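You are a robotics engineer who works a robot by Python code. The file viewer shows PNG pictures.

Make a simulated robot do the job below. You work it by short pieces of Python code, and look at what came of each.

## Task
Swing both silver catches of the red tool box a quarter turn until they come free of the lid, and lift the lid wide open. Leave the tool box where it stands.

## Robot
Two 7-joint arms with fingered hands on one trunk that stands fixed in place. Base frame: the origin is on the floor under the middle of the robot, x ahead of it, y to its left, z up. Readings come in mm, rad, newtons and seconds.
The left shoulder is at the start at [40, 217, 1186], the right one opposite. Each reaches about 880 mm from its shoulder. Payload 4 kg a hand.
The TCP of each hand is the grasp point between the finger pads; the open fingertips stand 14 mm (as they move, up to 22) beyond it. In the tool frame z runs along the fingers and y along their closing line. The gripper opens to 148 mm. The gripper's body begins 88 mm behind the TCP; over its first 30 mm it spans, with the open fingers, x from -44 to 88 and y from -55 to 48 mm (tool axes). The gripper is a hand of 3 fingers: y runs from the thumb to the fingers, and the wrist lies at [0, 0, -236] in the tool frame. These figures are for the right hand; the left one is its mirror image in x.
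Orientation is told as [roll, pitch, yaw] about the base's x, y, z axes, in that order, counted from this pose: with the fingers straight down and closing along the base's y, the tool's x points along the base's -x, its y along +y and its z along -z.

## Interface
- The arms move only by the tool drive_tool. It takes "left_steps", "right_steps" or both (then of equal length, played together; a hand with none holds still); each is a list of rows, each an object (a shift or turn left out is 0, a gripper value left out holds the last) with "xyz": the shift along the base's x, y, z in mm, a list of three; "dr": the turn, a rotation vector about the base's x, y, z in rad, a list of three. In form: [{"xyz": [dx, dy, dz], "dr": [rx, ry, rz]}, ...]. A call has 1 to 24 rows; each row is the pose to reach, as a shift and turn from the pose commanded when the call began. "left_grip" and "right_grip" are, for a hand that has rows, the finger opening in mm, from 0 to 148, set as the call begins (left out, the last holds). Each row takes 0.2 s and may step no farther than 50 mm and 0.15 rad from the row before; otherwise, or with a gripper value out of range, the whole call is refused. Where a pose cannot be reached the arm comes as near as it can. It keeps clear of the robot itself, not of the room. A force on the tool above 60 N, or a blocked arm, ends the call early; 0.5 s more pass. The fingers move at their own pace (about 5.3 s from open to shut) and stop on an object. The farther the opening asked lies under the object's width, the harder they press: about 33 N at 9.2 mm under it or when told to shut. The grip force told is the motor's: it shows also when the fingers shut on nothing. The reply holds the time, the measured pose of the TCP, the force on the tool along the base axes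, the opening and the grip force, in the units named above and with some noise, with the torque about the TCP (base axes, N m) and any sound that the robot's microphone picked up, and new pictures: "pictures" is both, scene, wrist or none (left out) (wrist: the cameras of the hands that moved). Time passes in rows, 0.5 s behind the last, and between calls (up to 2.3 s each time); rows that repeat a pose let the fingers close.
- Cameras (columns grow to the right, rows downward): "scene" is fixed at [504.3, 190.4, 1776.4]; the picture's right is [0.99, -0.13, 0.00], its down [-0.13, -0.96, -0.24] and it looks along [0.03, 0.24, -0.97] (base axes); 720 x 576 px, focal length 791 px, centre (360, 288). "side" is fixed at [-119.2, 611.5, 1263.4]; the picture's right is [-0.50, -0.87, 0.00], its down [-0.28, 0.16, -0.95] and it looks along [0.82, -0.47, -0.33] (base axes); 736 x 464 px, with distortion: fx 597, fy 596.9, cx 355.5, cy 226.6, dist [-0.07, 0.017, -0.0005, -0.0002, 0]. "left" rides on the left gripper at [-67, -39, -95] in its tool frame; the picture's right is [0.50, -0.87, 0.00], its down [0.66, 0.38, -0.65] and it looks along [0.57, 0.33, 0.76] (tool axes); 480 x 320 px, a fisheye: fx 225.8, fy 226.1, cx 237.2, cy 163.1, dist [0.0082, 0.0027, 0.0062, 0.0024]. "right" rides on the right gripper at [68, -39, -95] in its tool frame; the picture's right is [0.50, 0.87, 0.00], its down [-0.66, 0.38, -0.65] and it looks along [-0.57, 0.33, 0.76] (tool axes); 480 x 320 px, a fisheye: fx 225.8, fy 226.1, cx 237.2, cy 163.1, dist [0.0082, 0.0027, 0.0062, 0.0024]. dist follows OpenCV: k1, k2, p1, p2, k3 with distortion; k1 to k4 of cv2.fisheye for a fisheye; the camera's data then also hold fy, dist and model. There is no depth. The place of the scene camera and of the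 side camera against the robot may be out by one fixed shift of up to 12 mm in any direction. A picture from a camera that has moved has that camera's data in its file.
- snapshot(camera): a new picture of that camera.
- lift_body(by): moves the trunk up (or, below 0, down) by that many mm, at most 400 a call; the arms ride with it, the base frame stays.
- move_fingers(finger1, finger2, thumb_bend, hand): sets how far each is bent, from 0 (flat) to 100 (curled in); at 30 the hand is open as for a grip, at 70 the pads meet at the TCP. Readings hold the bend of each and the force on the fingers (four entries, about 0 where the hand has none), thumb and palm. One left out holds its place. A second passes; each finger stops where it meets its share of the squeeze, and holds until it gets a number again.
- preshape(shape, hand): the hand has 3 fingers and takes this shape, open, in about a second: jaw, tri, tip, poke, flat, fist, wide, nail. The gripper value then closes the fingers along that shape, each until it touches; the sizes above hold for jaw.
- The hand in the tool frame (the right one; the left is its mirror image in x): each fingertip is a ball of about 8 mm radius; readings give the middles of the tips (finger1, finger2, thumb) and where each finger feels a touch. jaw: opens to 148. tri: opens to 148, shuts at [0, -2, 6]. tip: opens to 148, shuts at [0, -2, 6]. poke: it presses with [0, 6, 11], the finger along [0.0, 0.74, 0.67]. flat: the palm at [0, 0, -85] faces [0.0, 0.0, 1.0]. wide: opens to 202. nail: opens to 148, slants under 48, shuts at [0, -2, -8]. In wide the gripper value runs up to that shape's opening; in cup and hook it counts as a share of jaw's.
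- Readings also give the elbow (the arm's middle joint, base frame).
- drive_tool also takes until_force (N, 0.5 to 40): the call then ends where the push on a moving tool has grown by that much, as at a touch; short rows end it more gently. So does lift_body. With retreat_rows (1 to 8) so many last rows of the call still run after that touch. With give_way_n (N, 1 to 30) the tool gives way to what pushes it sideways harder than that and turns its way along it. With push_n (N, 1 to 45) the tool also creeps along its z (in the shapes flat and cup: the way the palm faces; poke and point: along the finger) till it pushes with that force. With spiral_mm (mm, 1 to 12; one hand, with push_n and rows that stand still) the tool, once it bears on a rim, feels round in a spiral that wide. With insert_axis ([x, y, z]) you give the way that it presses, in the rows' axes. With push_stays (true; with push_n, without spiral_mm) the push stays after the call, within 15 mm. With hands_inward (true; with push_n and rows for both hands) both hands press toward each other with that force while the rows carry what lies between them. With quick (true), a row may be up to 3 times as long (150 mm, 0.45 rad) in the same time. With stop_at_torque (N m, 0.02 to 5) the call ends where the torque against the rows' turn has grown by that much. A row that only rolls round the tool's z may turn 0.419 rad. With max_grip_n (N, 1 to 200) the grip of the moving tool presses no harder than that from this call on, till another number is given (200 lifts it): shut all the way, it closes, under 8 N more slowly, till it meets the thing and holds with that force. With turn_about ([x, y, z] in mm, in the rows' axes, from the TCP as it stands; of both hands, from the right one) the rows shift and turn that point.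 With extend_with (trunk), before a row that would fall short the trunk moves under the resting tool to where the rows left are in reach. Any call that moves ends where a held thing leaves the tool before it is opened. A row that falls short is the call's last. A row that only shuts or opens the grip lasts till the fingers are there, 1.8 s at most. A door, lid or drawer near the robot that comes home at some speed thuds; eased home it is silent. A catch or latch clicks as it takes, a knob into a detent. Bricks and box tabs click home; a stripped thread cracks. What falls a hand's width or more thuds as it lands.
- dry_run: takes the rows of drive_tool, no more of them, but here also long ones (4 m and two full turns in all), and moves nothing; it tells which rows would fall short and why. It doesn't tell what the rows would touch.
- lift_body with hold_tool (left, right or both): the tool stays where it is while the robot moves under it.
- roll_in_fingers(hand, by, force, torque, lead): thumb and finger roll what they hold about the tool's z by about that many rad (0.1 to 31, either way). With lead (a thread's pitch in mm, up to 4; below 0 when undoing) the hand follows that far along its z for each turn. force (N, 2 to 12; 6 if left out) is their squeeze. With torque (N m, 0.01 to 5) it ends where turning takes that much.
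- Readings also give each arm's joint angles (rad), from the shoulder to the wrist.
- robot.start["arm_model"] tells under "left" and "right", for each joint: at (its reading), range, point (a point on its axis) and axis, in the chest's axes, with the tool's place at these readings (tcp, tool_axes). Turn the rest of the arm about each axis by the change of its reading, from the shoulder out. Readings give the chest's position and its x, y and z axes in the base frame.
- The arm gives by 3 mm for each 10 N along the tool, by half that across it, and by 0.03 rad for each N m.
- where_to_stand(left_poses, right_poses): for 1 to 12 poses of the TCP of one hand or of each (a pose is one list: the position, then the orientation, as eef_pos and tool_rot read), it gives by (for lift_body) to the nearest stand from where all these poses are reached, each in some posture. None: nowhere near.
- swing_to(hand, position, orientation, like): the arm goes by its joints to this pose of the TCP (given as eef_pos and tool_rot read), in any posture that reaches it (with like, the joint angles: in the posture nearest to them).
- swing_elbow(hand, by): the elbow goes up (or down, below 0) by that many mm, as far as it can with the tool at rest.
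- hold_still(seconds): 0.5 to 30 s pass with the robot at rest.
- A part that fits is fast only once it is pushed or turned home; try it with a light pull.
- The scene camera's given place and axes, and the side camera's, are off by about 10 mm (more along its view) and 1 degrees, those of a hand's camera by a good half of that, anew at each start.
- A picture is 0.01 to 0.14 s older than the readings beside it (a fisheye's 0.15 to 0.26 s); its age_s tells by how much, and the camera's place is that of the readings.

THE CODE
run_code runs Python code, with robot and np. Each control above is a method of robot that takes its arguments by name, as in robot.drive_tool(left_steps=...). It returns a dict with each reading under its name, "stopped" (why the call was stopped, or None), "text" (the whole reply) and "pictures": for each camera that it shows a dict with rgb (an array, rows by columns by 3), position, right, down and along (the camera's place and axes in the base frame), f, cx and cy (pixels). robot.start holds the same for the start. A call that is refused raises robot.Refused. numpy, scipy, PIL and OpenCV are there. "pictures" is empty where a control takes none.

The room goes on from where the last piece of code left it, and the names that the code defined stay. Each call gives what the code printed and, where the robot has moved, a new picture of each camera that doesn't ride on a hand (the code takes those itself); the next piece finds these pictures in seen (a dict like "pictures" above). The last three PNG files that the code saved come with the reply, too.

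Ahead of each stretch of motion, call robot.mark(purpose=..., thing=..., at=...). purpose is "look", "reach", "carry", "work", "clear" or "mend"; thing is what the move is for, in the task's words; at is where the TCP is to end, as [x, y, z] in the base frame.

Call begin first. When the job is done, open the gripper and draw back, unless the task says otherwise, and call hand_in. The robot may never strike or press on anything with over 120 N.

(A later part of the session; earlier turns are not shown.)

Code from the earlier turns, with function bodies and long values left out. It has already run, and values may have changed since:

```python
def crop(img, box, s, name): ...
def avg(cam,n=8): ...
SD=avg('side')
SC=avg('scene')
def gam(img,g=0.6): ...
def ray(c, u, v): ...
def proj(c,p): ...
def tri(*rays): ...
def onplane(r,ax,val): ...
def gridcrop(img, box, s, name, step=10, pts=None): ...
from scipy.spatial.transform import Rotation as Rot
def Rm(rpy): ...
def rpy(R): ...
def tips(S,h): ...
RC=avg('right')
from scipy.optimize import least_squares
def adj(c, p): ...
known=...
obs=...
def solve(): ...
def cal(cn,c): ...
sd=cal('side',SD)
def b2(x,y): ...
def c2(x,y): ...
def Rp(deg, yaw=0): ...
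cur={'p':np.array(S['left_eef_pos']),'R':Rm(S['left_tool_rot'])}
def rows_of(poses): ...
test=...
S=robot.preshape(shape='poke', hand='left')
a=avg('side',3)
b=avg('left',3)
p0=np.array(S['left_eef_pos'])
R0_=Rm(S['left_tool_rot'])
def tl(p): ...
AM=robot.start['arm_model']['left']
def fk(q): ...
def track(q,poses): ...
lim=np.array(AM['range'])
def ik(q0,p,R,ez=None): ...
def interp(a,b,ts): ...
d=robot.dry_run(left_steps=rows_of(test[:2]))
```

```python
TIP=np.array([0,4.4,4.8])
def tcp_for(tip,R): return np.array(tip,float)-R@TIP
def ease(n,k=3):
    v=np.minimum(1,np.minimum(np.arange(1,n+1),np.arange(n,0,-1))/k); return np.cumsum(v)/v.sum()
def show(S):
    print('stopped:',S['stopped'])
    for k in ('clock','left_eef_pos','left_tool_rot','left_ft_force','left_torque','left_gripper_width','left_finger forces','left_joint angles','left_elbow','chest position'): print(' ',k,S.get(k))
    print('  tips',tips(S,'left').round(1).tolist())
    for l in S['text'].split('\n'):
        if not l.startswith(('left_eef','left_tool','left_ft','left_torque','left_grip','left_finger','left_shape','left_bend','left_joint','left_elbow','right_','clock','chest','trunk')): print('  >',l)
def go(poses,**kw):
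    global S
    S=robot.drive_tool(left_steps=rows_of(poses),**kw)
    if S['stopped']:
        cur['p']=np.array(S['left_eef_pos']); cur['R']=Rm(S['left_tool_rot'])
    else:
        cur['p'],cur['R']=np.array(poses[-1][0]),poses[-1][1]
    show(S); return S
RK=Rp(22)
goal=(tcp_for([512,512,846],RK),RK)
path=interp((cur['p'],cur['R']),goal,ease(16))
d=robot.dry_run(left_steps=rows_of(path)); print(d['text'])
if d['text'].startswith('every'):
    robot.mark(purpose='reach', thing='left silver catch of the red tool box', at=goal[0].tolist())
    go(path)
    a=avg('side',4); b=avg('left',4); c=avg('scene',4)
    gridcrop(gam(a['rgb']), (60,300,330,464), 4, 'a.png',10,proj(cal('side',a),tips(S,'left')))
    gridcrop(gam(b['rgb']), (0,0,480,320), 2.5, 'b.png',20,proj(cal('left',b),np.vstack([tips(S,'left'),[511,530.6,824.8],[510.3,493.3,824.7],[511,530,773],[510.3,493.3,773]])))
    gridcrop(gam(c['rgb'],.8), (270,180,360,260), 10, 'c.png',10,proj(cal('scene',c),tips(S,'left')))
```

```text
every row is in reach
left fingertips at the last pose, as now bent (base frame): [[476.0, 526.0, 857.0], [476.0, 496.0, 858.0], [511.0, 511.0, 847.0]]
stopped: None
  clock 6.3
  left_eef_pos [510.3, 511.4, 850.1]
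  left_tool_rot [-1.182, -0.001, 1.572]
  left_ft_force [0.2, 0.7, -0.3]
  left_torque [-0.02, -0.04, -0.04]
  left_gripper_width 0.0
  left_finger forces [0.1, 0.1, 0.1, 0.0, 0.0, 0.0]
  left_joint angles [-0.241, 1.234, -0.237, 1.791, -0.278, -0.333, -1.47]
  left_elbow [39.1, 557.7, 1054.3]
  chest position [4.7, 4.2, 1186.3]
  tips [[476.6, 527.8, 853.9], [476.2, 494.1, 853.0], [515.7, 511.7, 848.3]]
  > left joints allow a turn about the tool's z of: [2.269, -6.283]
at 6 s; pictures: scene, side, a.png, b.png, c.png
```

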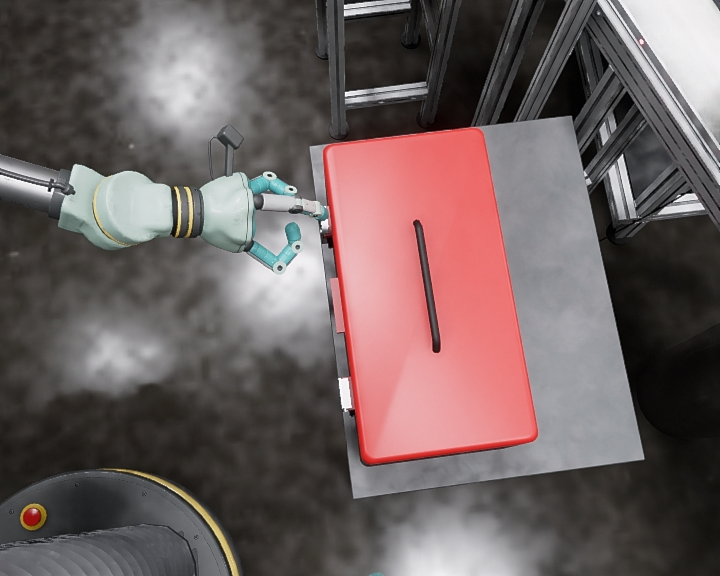

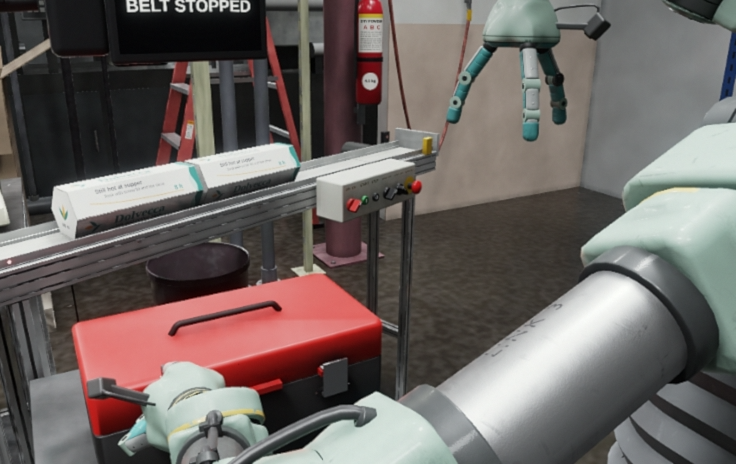

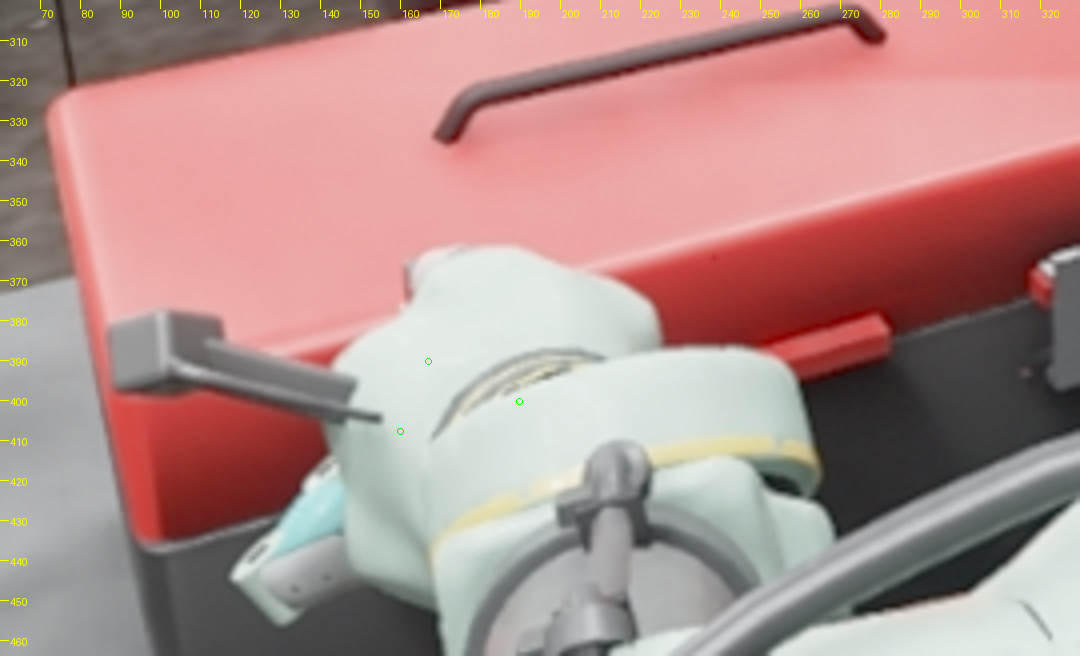

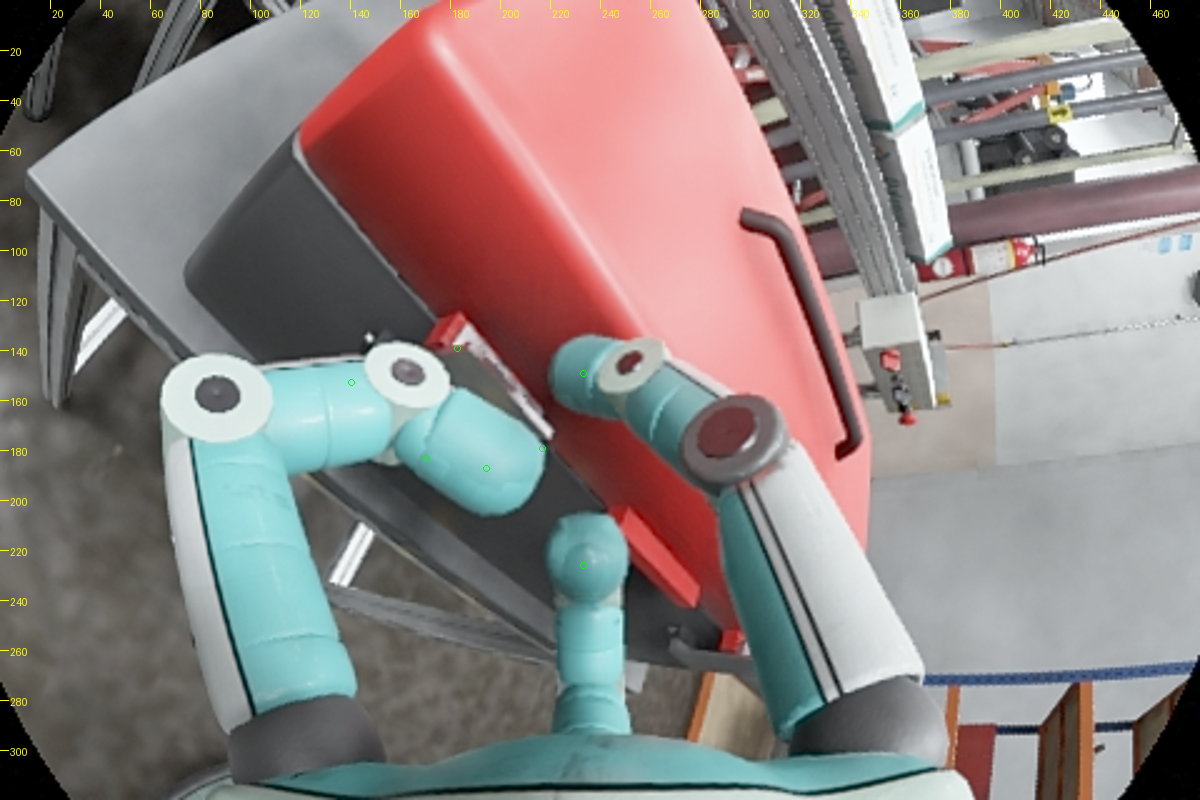

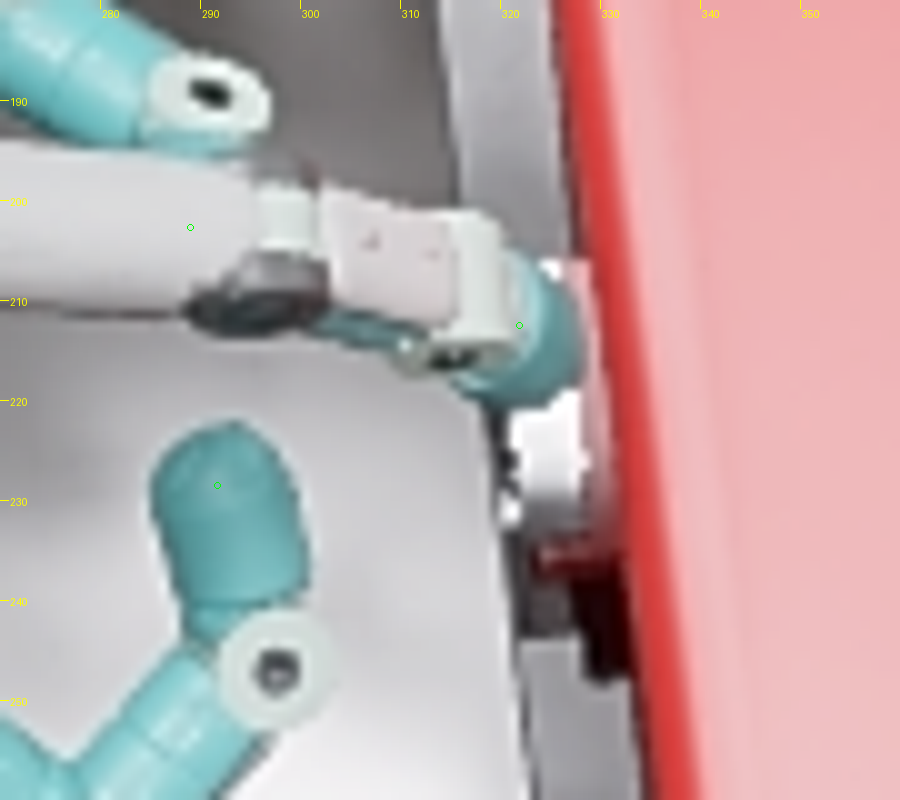

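```python
print(S['left_fingertips'],S['left_bend'],cur)
L1=b; T1=tips(S,'left'); SC1=c
gridcrop(gam(b['rgb']), (130,110,260,200), 9, 'a.png',10)
gridcrop(gam(b['rgb']), (230,170,350,280), 9, 'b.png',10)
```

```text
[[-16.4, 9.3, -32.6], [17.3, 10.2, -32.7], [-0.3, -0.4, 5.7]] [78.0, 78.0, 90.0] {'p': array([509.2, 512. , 851.9]), 'R': array([[-0. , -0.4,  0.9],
       [-1. , -0. , -0. ],
       [ 0. , -0.9, -0.4]])}
at 6 s; pictures: a.png, b.png
```

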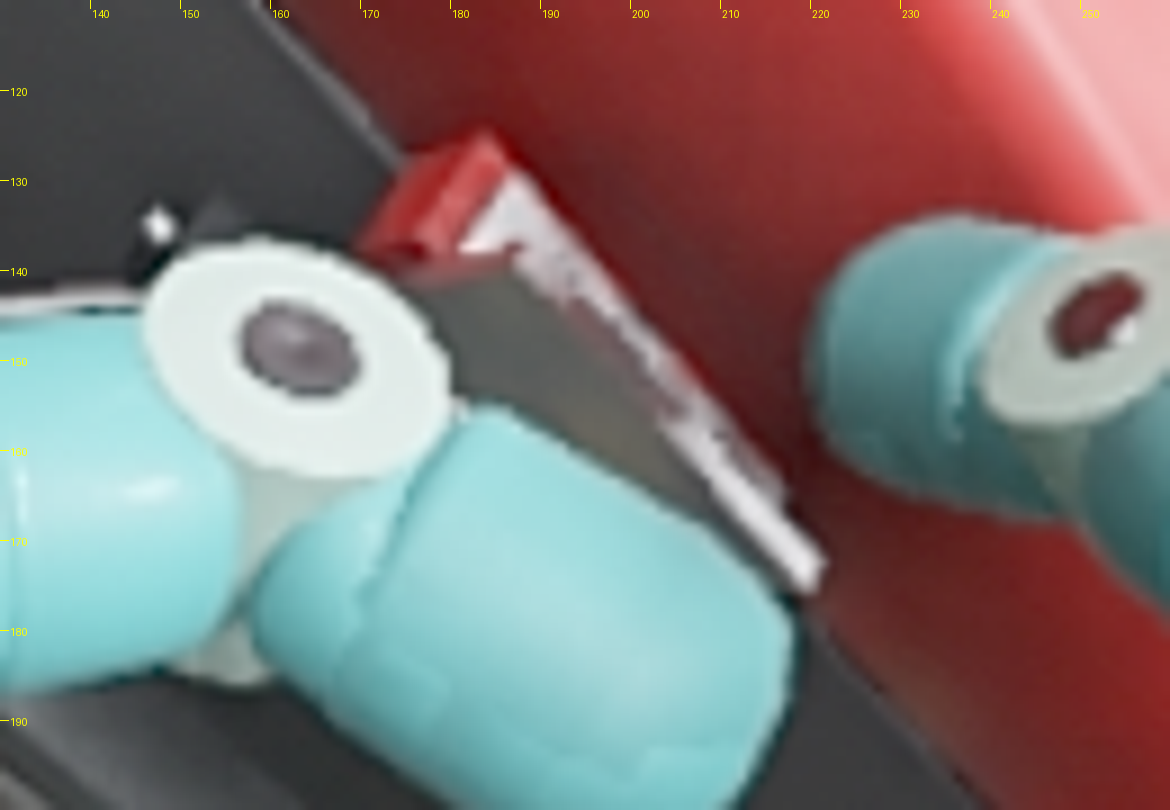

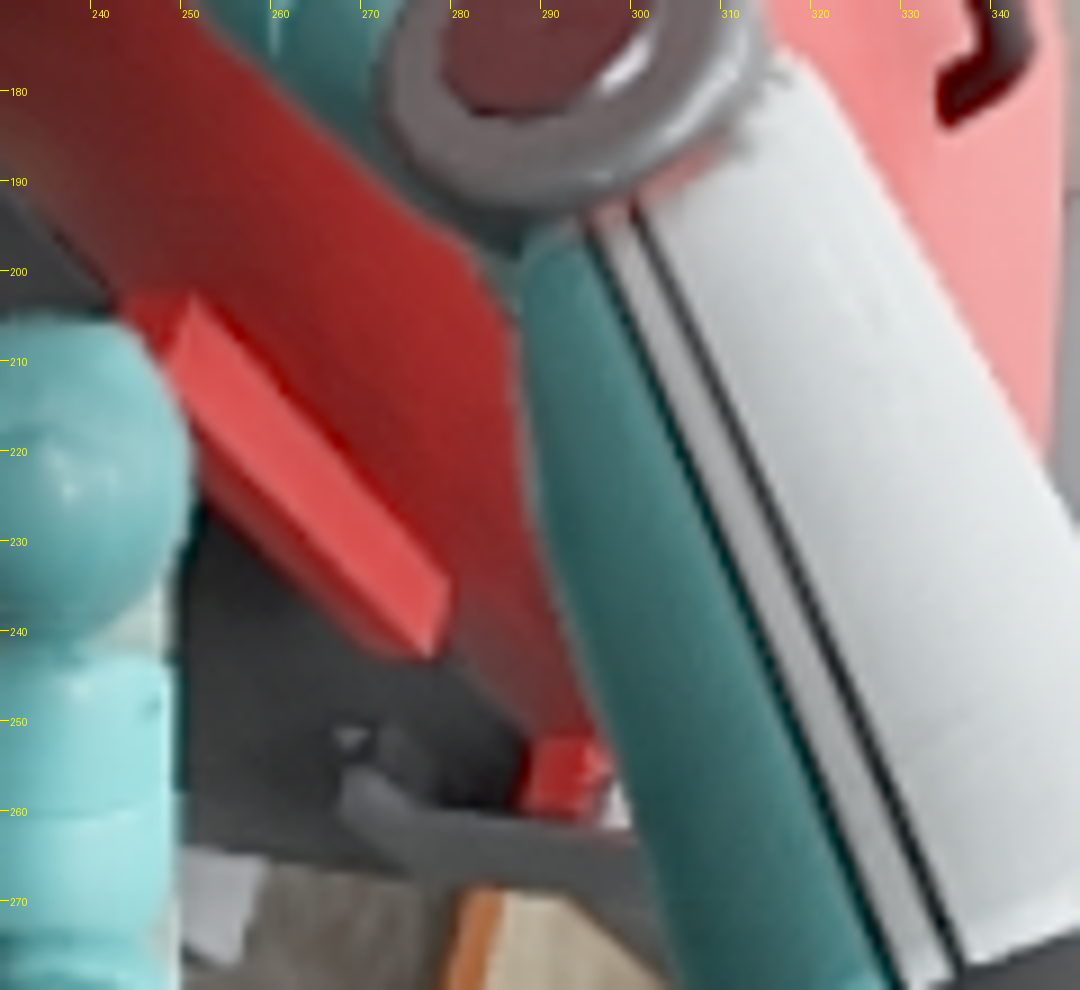

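```python
obs['cLl'].append(('left',L1,(186.8,138.6),.8)); obs['cLr'].append(('left',L1,(220.2,176.2),.8))
obs['lipr'].append(('left',L1,(278,242.8),.8)); obs['lipl'].append(('left',L1,(247.7,211),1.5))
obs['hl'].append(('left',L1,(298,87.5),1.5)); obs['hr'].append(('left',L1,(335,181),1.5))
obs['tFL'].append(('left',L1,(10.5,68.5),1.5))
obs['pinL']=[('left',L1,(147.5,134.8),.8),('side',SD,b2(143,635),.7)]
obs['pinR']=[('left',L1,(269,252),.8),('side',SD,c2(198,577),.7)]
obs['liproot_r']=[('left',L1,(280,234.5),.8),('side',SD,(279,378.5),.8),('scene',SC,(344.7,332),.8)]
obs['liproot_l']=[('left',L1,(251.3,202.7),.8),('side',SD,(228.3,393),.8),('scene',SC,(337.8,278),.8)]
obs['hook']=[('left',L1,(186.7,128.3),.8),('scene',SC,(326.3,207),.8)]
known+= [('left',L1,T1[2],(235,149.5),2),('scene',SC1,T1[2],(321.5,213),1),('scene',SC1,T1[1],(292,229),1),('left',L1,T1[1],(235,222),3)]
names=list(obs); X=solve()
sd=cal('side',SD); sc=cal('scene',SC); rc=cal('right',RC); l1=cal('left',L1)
print('seam',[onplane(ray(l1,*p),0,526) for p in ((160,112),(174,128),(230,191))])
print('lid back', [onplane(ray(sc,*p),2,850) for p in ((484,135),(538,430))])
print('lid front', [onplane(ray(sc,*p),2,815) for p in ((329,206),(332.5,235),(351,377),(355,409))])
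print('plate inner', onplane(ray(l1,221.7,172.5),1,493.5))
```

```text
scene [  0.9   4.9 -12.6] [ 0.1  1.  -0.2]
side [-0.3 -1.2  2. ] [-0.1 -0.5 -0.5]
left [ 0.4  0.9 -7.5] [-0.   0.3  1.1]
right [ 3.7 -6.1 -2.6] [-0.1  0.1  0.9]
cLl [511.7 530.2 825.1] [0.8 0.6 0.9]
cLr [511.5 493.1 825. ] [0.8 0.7 0.9]
cRl [510.5 306.5 825. ] [1.  0.8 0.9]
cRr [511.  268.9 825. ] [1.1 0.9 0.9]
lipl [517.  434.7 813.1] [1.  0.8 1. ]
lipr [516.9 364.9 813.1] [0.9 0.8 1. ]
hl [630.2 479.2 859.6] [1.3 1.  1.1]
hr [630.8 320.7 859.6] [1.3 1.  1.2]
tFR [512.1 159.9 676.3] [1.4 1.2 1.9]
tBL [918.1 679.2 676.3] [2.1 1.4 1.9]
tBR [917.8 159.6 676.3] [2.4 1.4 1.9]
tFL [512.5 679.6 676.3] [1.1 1.3 1.9]
pinL [523.1 536.5 775.8] [1.9 0.9 2.4]
pinR [523.4 312.  775.1] [1.8 1.6 1.8]
liproot_r [527.3 364.6 812.8] [1.  0.9 1.2]
liproot_l [527.  434.8 813. ] [1.  0.8 1.1]
hook [523.8 529.9 816.7] [1.  0.8 1.4]
29.436505214133728 [ 0.3  0.7  0.3 -0.5 -1.3  0.  -0.1 -0.1  1.3 -0.4 -0.5  0.6 -0.8  0.8
  0.3 -0.9 -0.2  1.4  0.5  0.1 -0.3 -0.5 -0.3 -0.7 -0.3 -1.2  0.1 -0.2
  1.4  0.4  0.2 -2.  -0.6  0.5 -0.1 -0.7 -0.3 -0.3 -1.  -0.3  0.2  0.3]
seam [array([526. , 547.7, 803.6]), array([526. , 532.3, 803.7]), array([526. , 456.2, 802.9])]
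lid back [array([735.8, 589.4, 850. ]), array([735.6, 212.4, 850. ])]
lid front [array([527.3, 531.2, 815. ]), array([526.9, 491.6, 815. ]), array([526.9, 307. , 815. ]), array([526.7, 267.6, 815. ])]
plate inner [514.5 493.5 825.6]
at 6 s; pictures: none, as the robot has not moved
```

```python
TIP=np.array([0,-0.4,5.7])
OFF=np.array([1.1,-0.5,-1.6])   # measured minus commanded
def cmd(tip,R=None):
    R=RK if R is None else R
    return (tcp_for(tip,R)-OFF,R)
path=[cmd([517.3,512,844]),cmd([518,512,839.5]),cmd([518,512,836]),cmd([518,512,834]),cmd([518,512,832.5]),cmd([518,512,831]),cmd([518,512,829.5])]
robot.mark(purpose='reach', thing='left silver catch of the red tool box', at=path[-1][0].tolist())
go(path,until_force=4)
def look(cy=512):
    global a,b,c
    b=avg('left',3); c=avg('scene',3)
    gridcrop(gam(b['rgb']), (100,60,340,260), 4.5, 'b.png',20,proj(cal('left',b),tips(S,'left')))
    u,v=proj(sc,[500,cy,820]).astype(int)
    gridcrop(gam(c['rgb'],.8), (u-50,v-40,u+45,v+40), 9, 'c.png',10,proj(cal('scene',c),tips(S,'left')))
look()
```

```text
stopped: None
  clock 8.1
  left_eef_pos [510.5, 511.9, 833.2]
  left_tool_rot [-1.182, -0.001, 1.572]
  left_ft_force [0.6, 0.9, 2.5]
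  left_torque [0.02, -0.01, 0.0]
  left_gripper_width 0.0
  left_finger forces [0.0, 0.1, 0.0, 0.0, 1.5, 0.1]
  left_joint angles [-0.209, 1.189, -0.258, 1.742, -0.314, -0.297, -1.492]
  left_elbow [41.1, 552.7, 1040.9]
  chest position [4.2, 3.3, 1185.6]
  tips [[476.8, 528.3, 837.0], [476.4, 494.6, 836.1], [518.1, 512.2, 831.7]]
  > left_touch: [-, -, [-0.3, 6.7, 4.3]]
  > left joints allow a turn about the tool's z of: [2.269, -6.283]
at 8 s; pictures: scene, side, b.png, c.png
```

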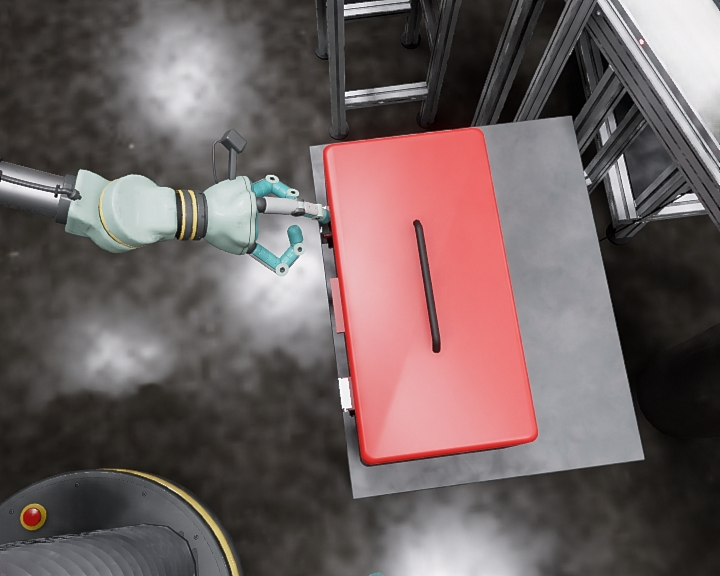

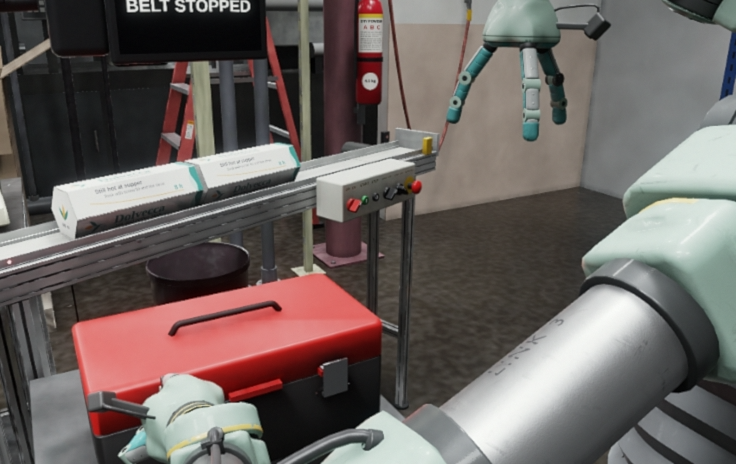

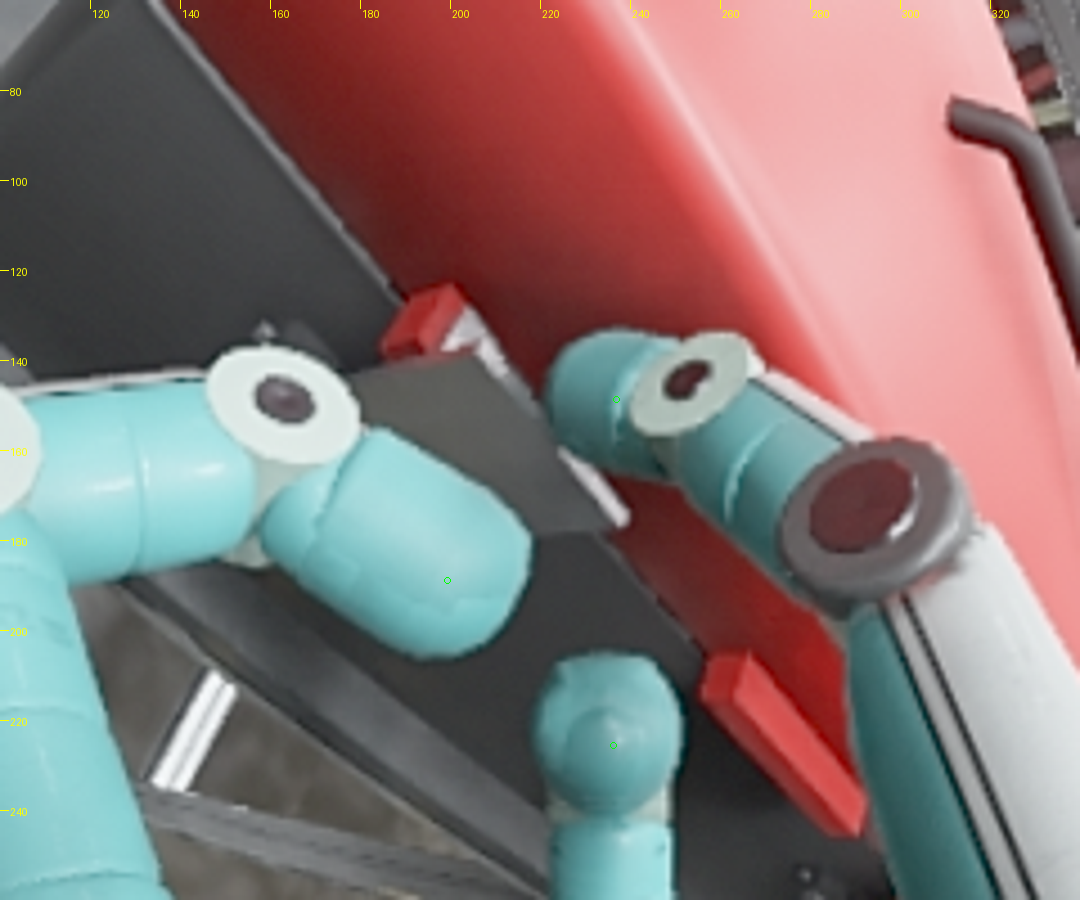

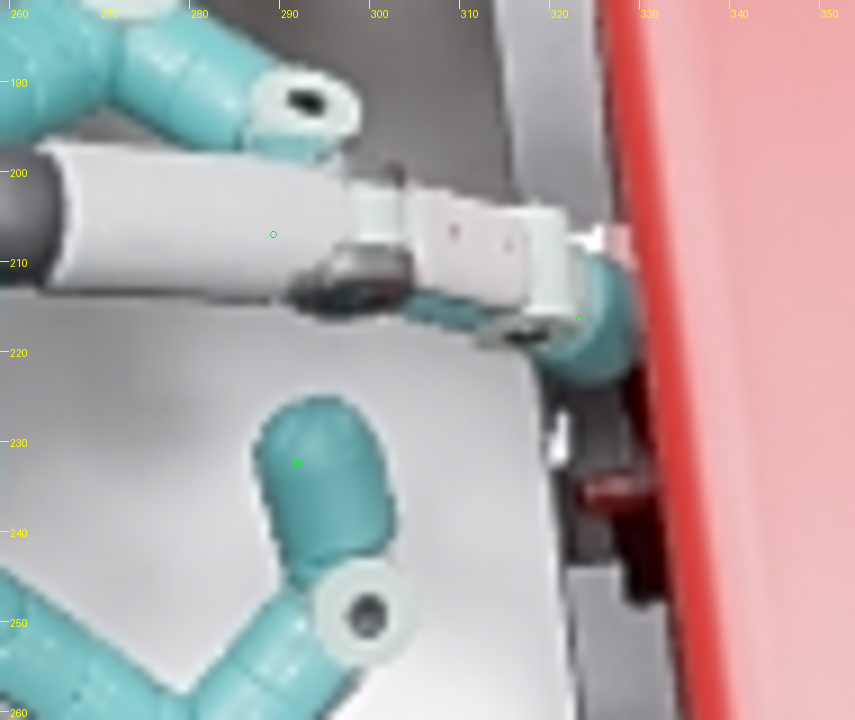

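```python
def catch_arc(y,dx=0,pin=(520,777),r=49.7,end=88):
    pts=[[516+dx,y,827.5],[513+dx,y,826.2],[509+dx,y,825.2]]
    for t in np.linspace(19,end,13):
        pts.append([pin[0]+dx-r*np.sin(np.radians(t)),y,pin[1]+r*np.cos(np.radians(t))])
    return [cmd(p) for p in pts]
path=catch_arc(512)
robot.mark(purpose='work', thing='left silver catch of the red tool box', at=path[-1][0].tolist())
go(path,until_force=10)
look()
```

```text
stopped: None
  clock 12.6
  left_eef_pos [461.5, 512.0, 784.4]
  left_tool_rot [-1.182, -0.001, 1.572]
  left_ft_force [0.3, 0.4, 0.3]
  left_torque [-0.04, 0.0, -0.03]
  left_gripper_width 0.0
  left_finger forces [0.1, 0.0, 0.1, 0.0, 0.0, 0.0]
  left_joint angles [-0.415, 1.019, -0.058, 1.717, -0.522, -0.18, -1.518]
  left_elbow [-10.3, 526.0, 995.2]
  chest position [4.1, 3.4, 1185.5]
  tips [[427.8, 528.4, 788.2], [427.4, 494.7, 787.3], [467.4, 512.0, 781.7]]
  > left joints allow a turn about the tool's z of: [2.443, -6.283]
at 13 s; pictures: scene, side, b.png, c.png
```

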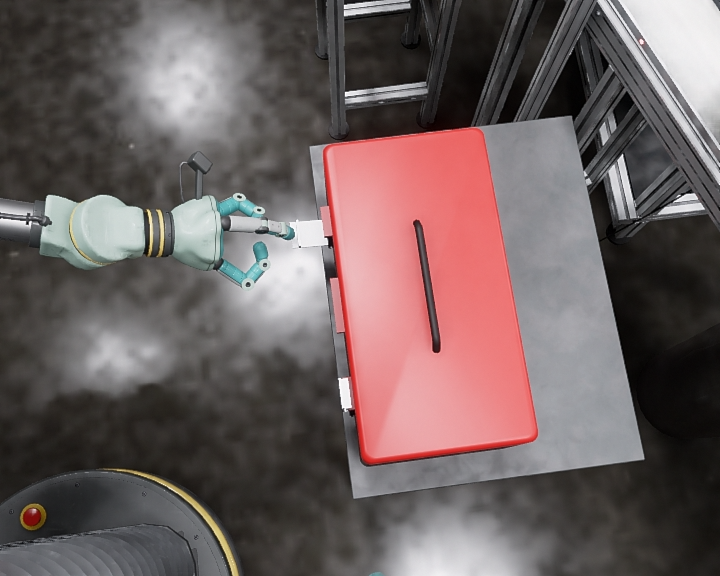

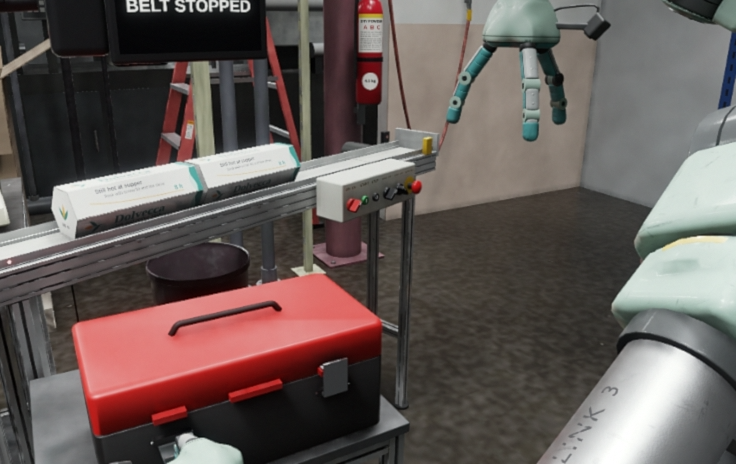

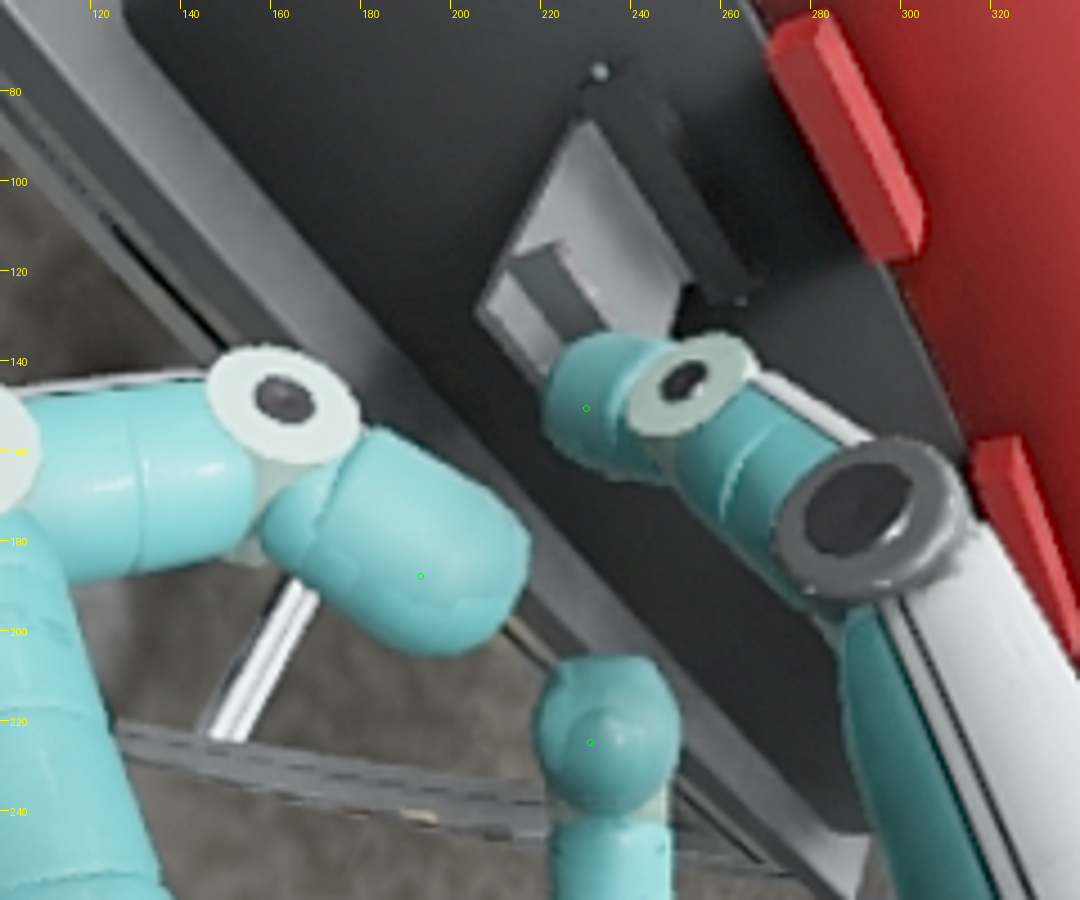

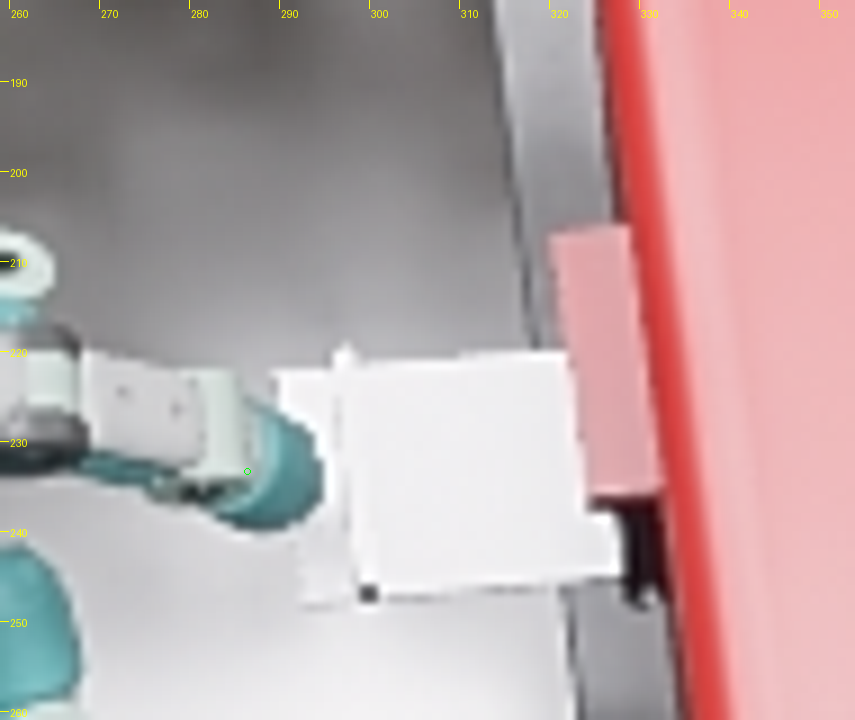

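```python
lb=cal('left',b)
print([onplane(ray(sc,*p),1,530) for p in ((289.7,222),(322,220))],[onplane(ray(sc,*p),1,493.3) for p in ((292.5,248.3),(328,245))])
print([onplane(ray(lb,*p),1,530) for p in ((206.5,128.5),(230,87))], 'pin',onplane(ray(lb,233.3,75.5),1,536.8))
print(tri(ray(lb,206.5,128.5),ray(sc,289.7,222)), tri(ray(lb,233.3,75.5),ray(sd,*b2(143,635))), tri(ray(lb,264.5,126.7),ray(sd,*b2(626,490))))
print(cur, S['left_fingertips'])
```

```text
[array([473.1, 530. , 774. ]), array([516.6, 530. , 766.2])] [array([472.7, 493.3, 772.7]), array([520.3, 493.3, 768. ])]
[array([470.3, 530. , 774.5]), array([518.1, 530. , 771.7])] pin [519.8 536.8 778.5]
(array([472.5, 529.7, 773. ]), [np.float64(0.8809391099038656), np.float64(0.8809391099039127)]) (array([518.7, 537.1, 779.2]), [np.float64(0.04296035677504052), np.float64(0.04296035677487183)]) (array([518.6, 487.3, 778.9]), [np.float64(0.23521020334574136), np.float64(0.23521020334596165)])
{'p': array([463.8, 512.5, 782.1]), 'R': array([[ 0. , -0.4,  0.9],
       [-1. ,  0. ,  0. ],
       [ 0. , -0.9, -0.4]])} [[-16.4, 9.3, -32.6], [17.3, 10.2, -32.7], [0.0, 0.3, 6.5]]
at 13 s; pictures: none, as the robot has not moved
```

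```python
def bez(P,ts):
    P=np.array(P,float); out=[]
    for t in ts:
        Q=P.copy()
        while len(Q)>1: Q=Q[:-1]*(1-t)+Q[1:]*t
        out.append(Q[0])
    return out
OFF=np.array([-1.0,-0.5,1.0])
t0=cur['p']+OFF+RK@TIP
path=[cmd(p) for p in bez([t0,[466,505,845],[492,290,868],[514.5,287.7,842]],ease(11))]
d=robot.dry_run(left_steps=rows_of(path)); print(d['text'])
if d['text'].startswith('every'):
    robot.mark(purpose='reach', thing='right silver catch of the red tool box', at=path[-1][0].tolist())
    go(path); print(cur['p']); look(288)
```

```text
every row is in reach
left fingertips at the last pose, as now bent (base frame): [[474.0, 303.0, 847.0], [474.0, 270.0, 847.0], [514.0, 287.0, 842.0]]
stopped: None
  clock 15.2
  left_eef_pos [507.6, 289.1, 844.7]
  left_tool_rot [-1.182, -0.001, 1.574]
  left_ft_force [-0.1, 0.6, 1.0]
  left_torque [0.0, -0.04, -0.02]
  left_gripper_width 0.0
  left_finger forces [0.0, 0.0, 0.0, 0.0, 0.1, 0.1]
  left_joint angles [0.061, 0.834, -0.567, 2.187, 0.024, -1.098, -1.73]
  left_elbow [79.8, 477.1, 930.5]
  chest position [4.1, 0.9, 1184.8]
  tips [[473.9, 305.4, 848.5], [473.5, 271.7, 847.6], [513.5, 289.1, 842.0]]
  > left joints allow a turn about the tool's z of: [2.618, -2.618]
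[510.1 288.2 842.8]
at 15 s; pictures: scene, side, b.png, c.png
```

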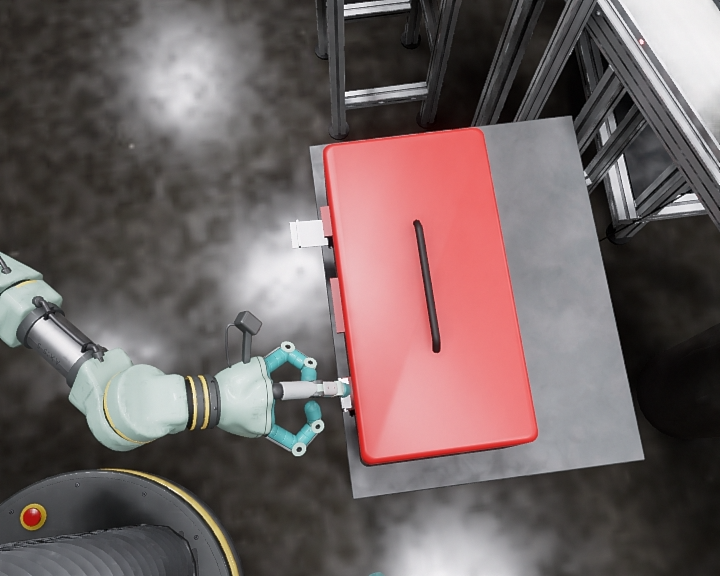

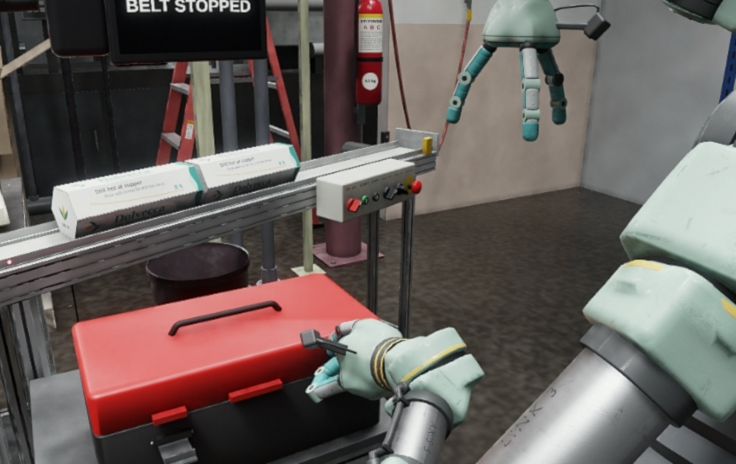

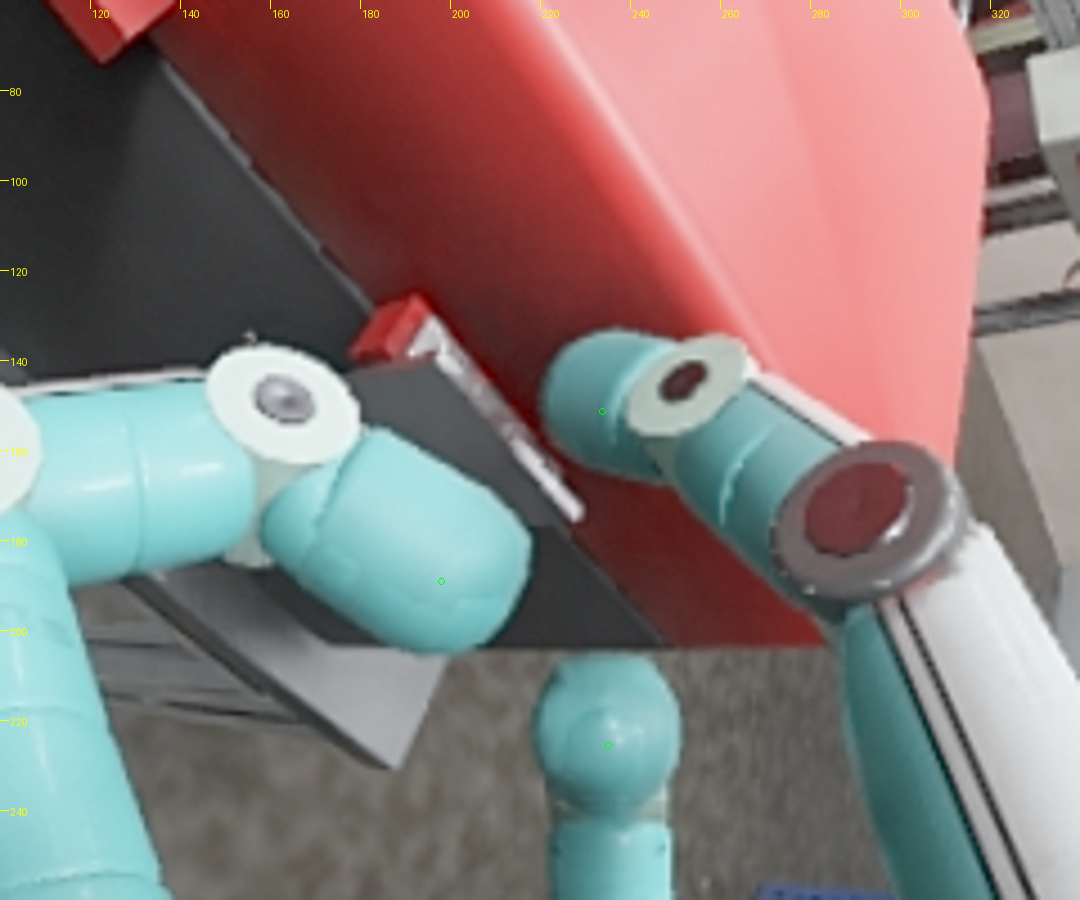

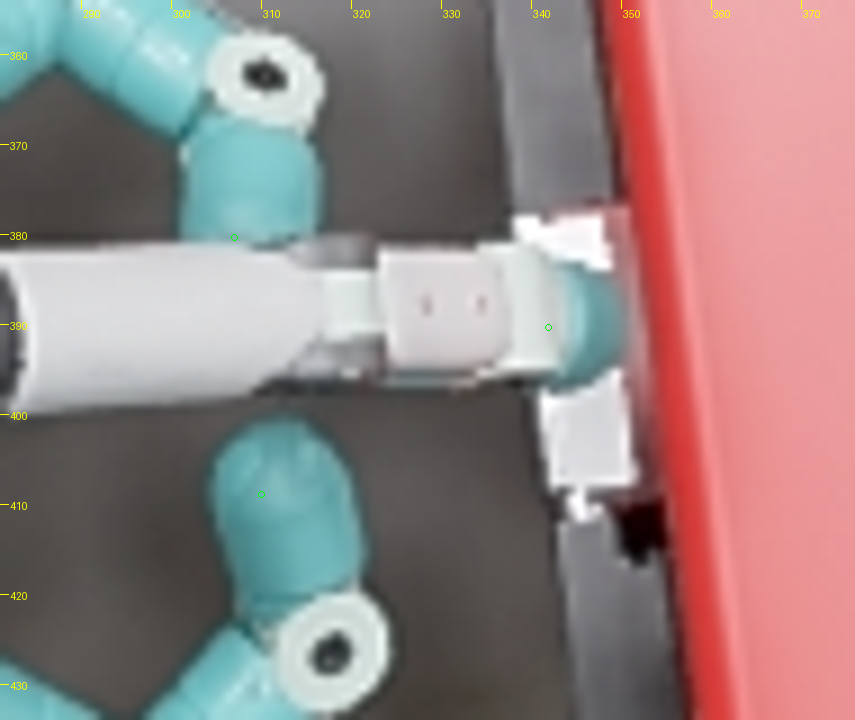

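```python
OFF=np.array([-1.2,0.5,1.8])
y=288
pts=[[516.8,y,838],[517.2,y,834],[517.2,y,831],[515.3,y,828.8],[512.3,y,827.5],[508.3,y,826.5]]
for t in np.linspace(19,86.5,13):
    pts.append([518.2-48.7*np.sin(np.radians(t)),y,779+48.7*np.cos(np.radians(t))])
path=[cmd(p) for p in pts]
robot.mark(purpose='work', thing='right silver catch of the red tool box', at=path[-1][0].tolist())
go(path,until_force=10); print(cur['p'])
look(288)
```

```text
stopped: None
  clock 19.6
  left_eef_pos [464.2, 285.0, 784.5]
  left_tool_rot [-1.182, -0.001, 1.572]
  left_ft_force [0.5, 0.2, -0.4]
  left_torque [0.03, -0.04, 0.0]
  left_gripper_width 0.0
  left_finger forces [0.0, 0.0, 0.0, 0.0, 0.2, 0.0]
  left_joint angles [-0.117, 0.787, -0.571, 2.112, -0.271, -0.953, -1.635]
  left_elbow [34.6, 462.6, 915.5]
  chest position [3.8, 0.9, 1184.8]
  tips [[430.5, 301.4, 788.3], [430.1, 267.7, 787.4], [470.1, 285.0, 781.8]]
  > left joints allow a turn about the tool's z of: [2.793, -2.967]
[465.4 287.5 781.9]
at 20 s; pictures: scene, side, b.png, c.png
```

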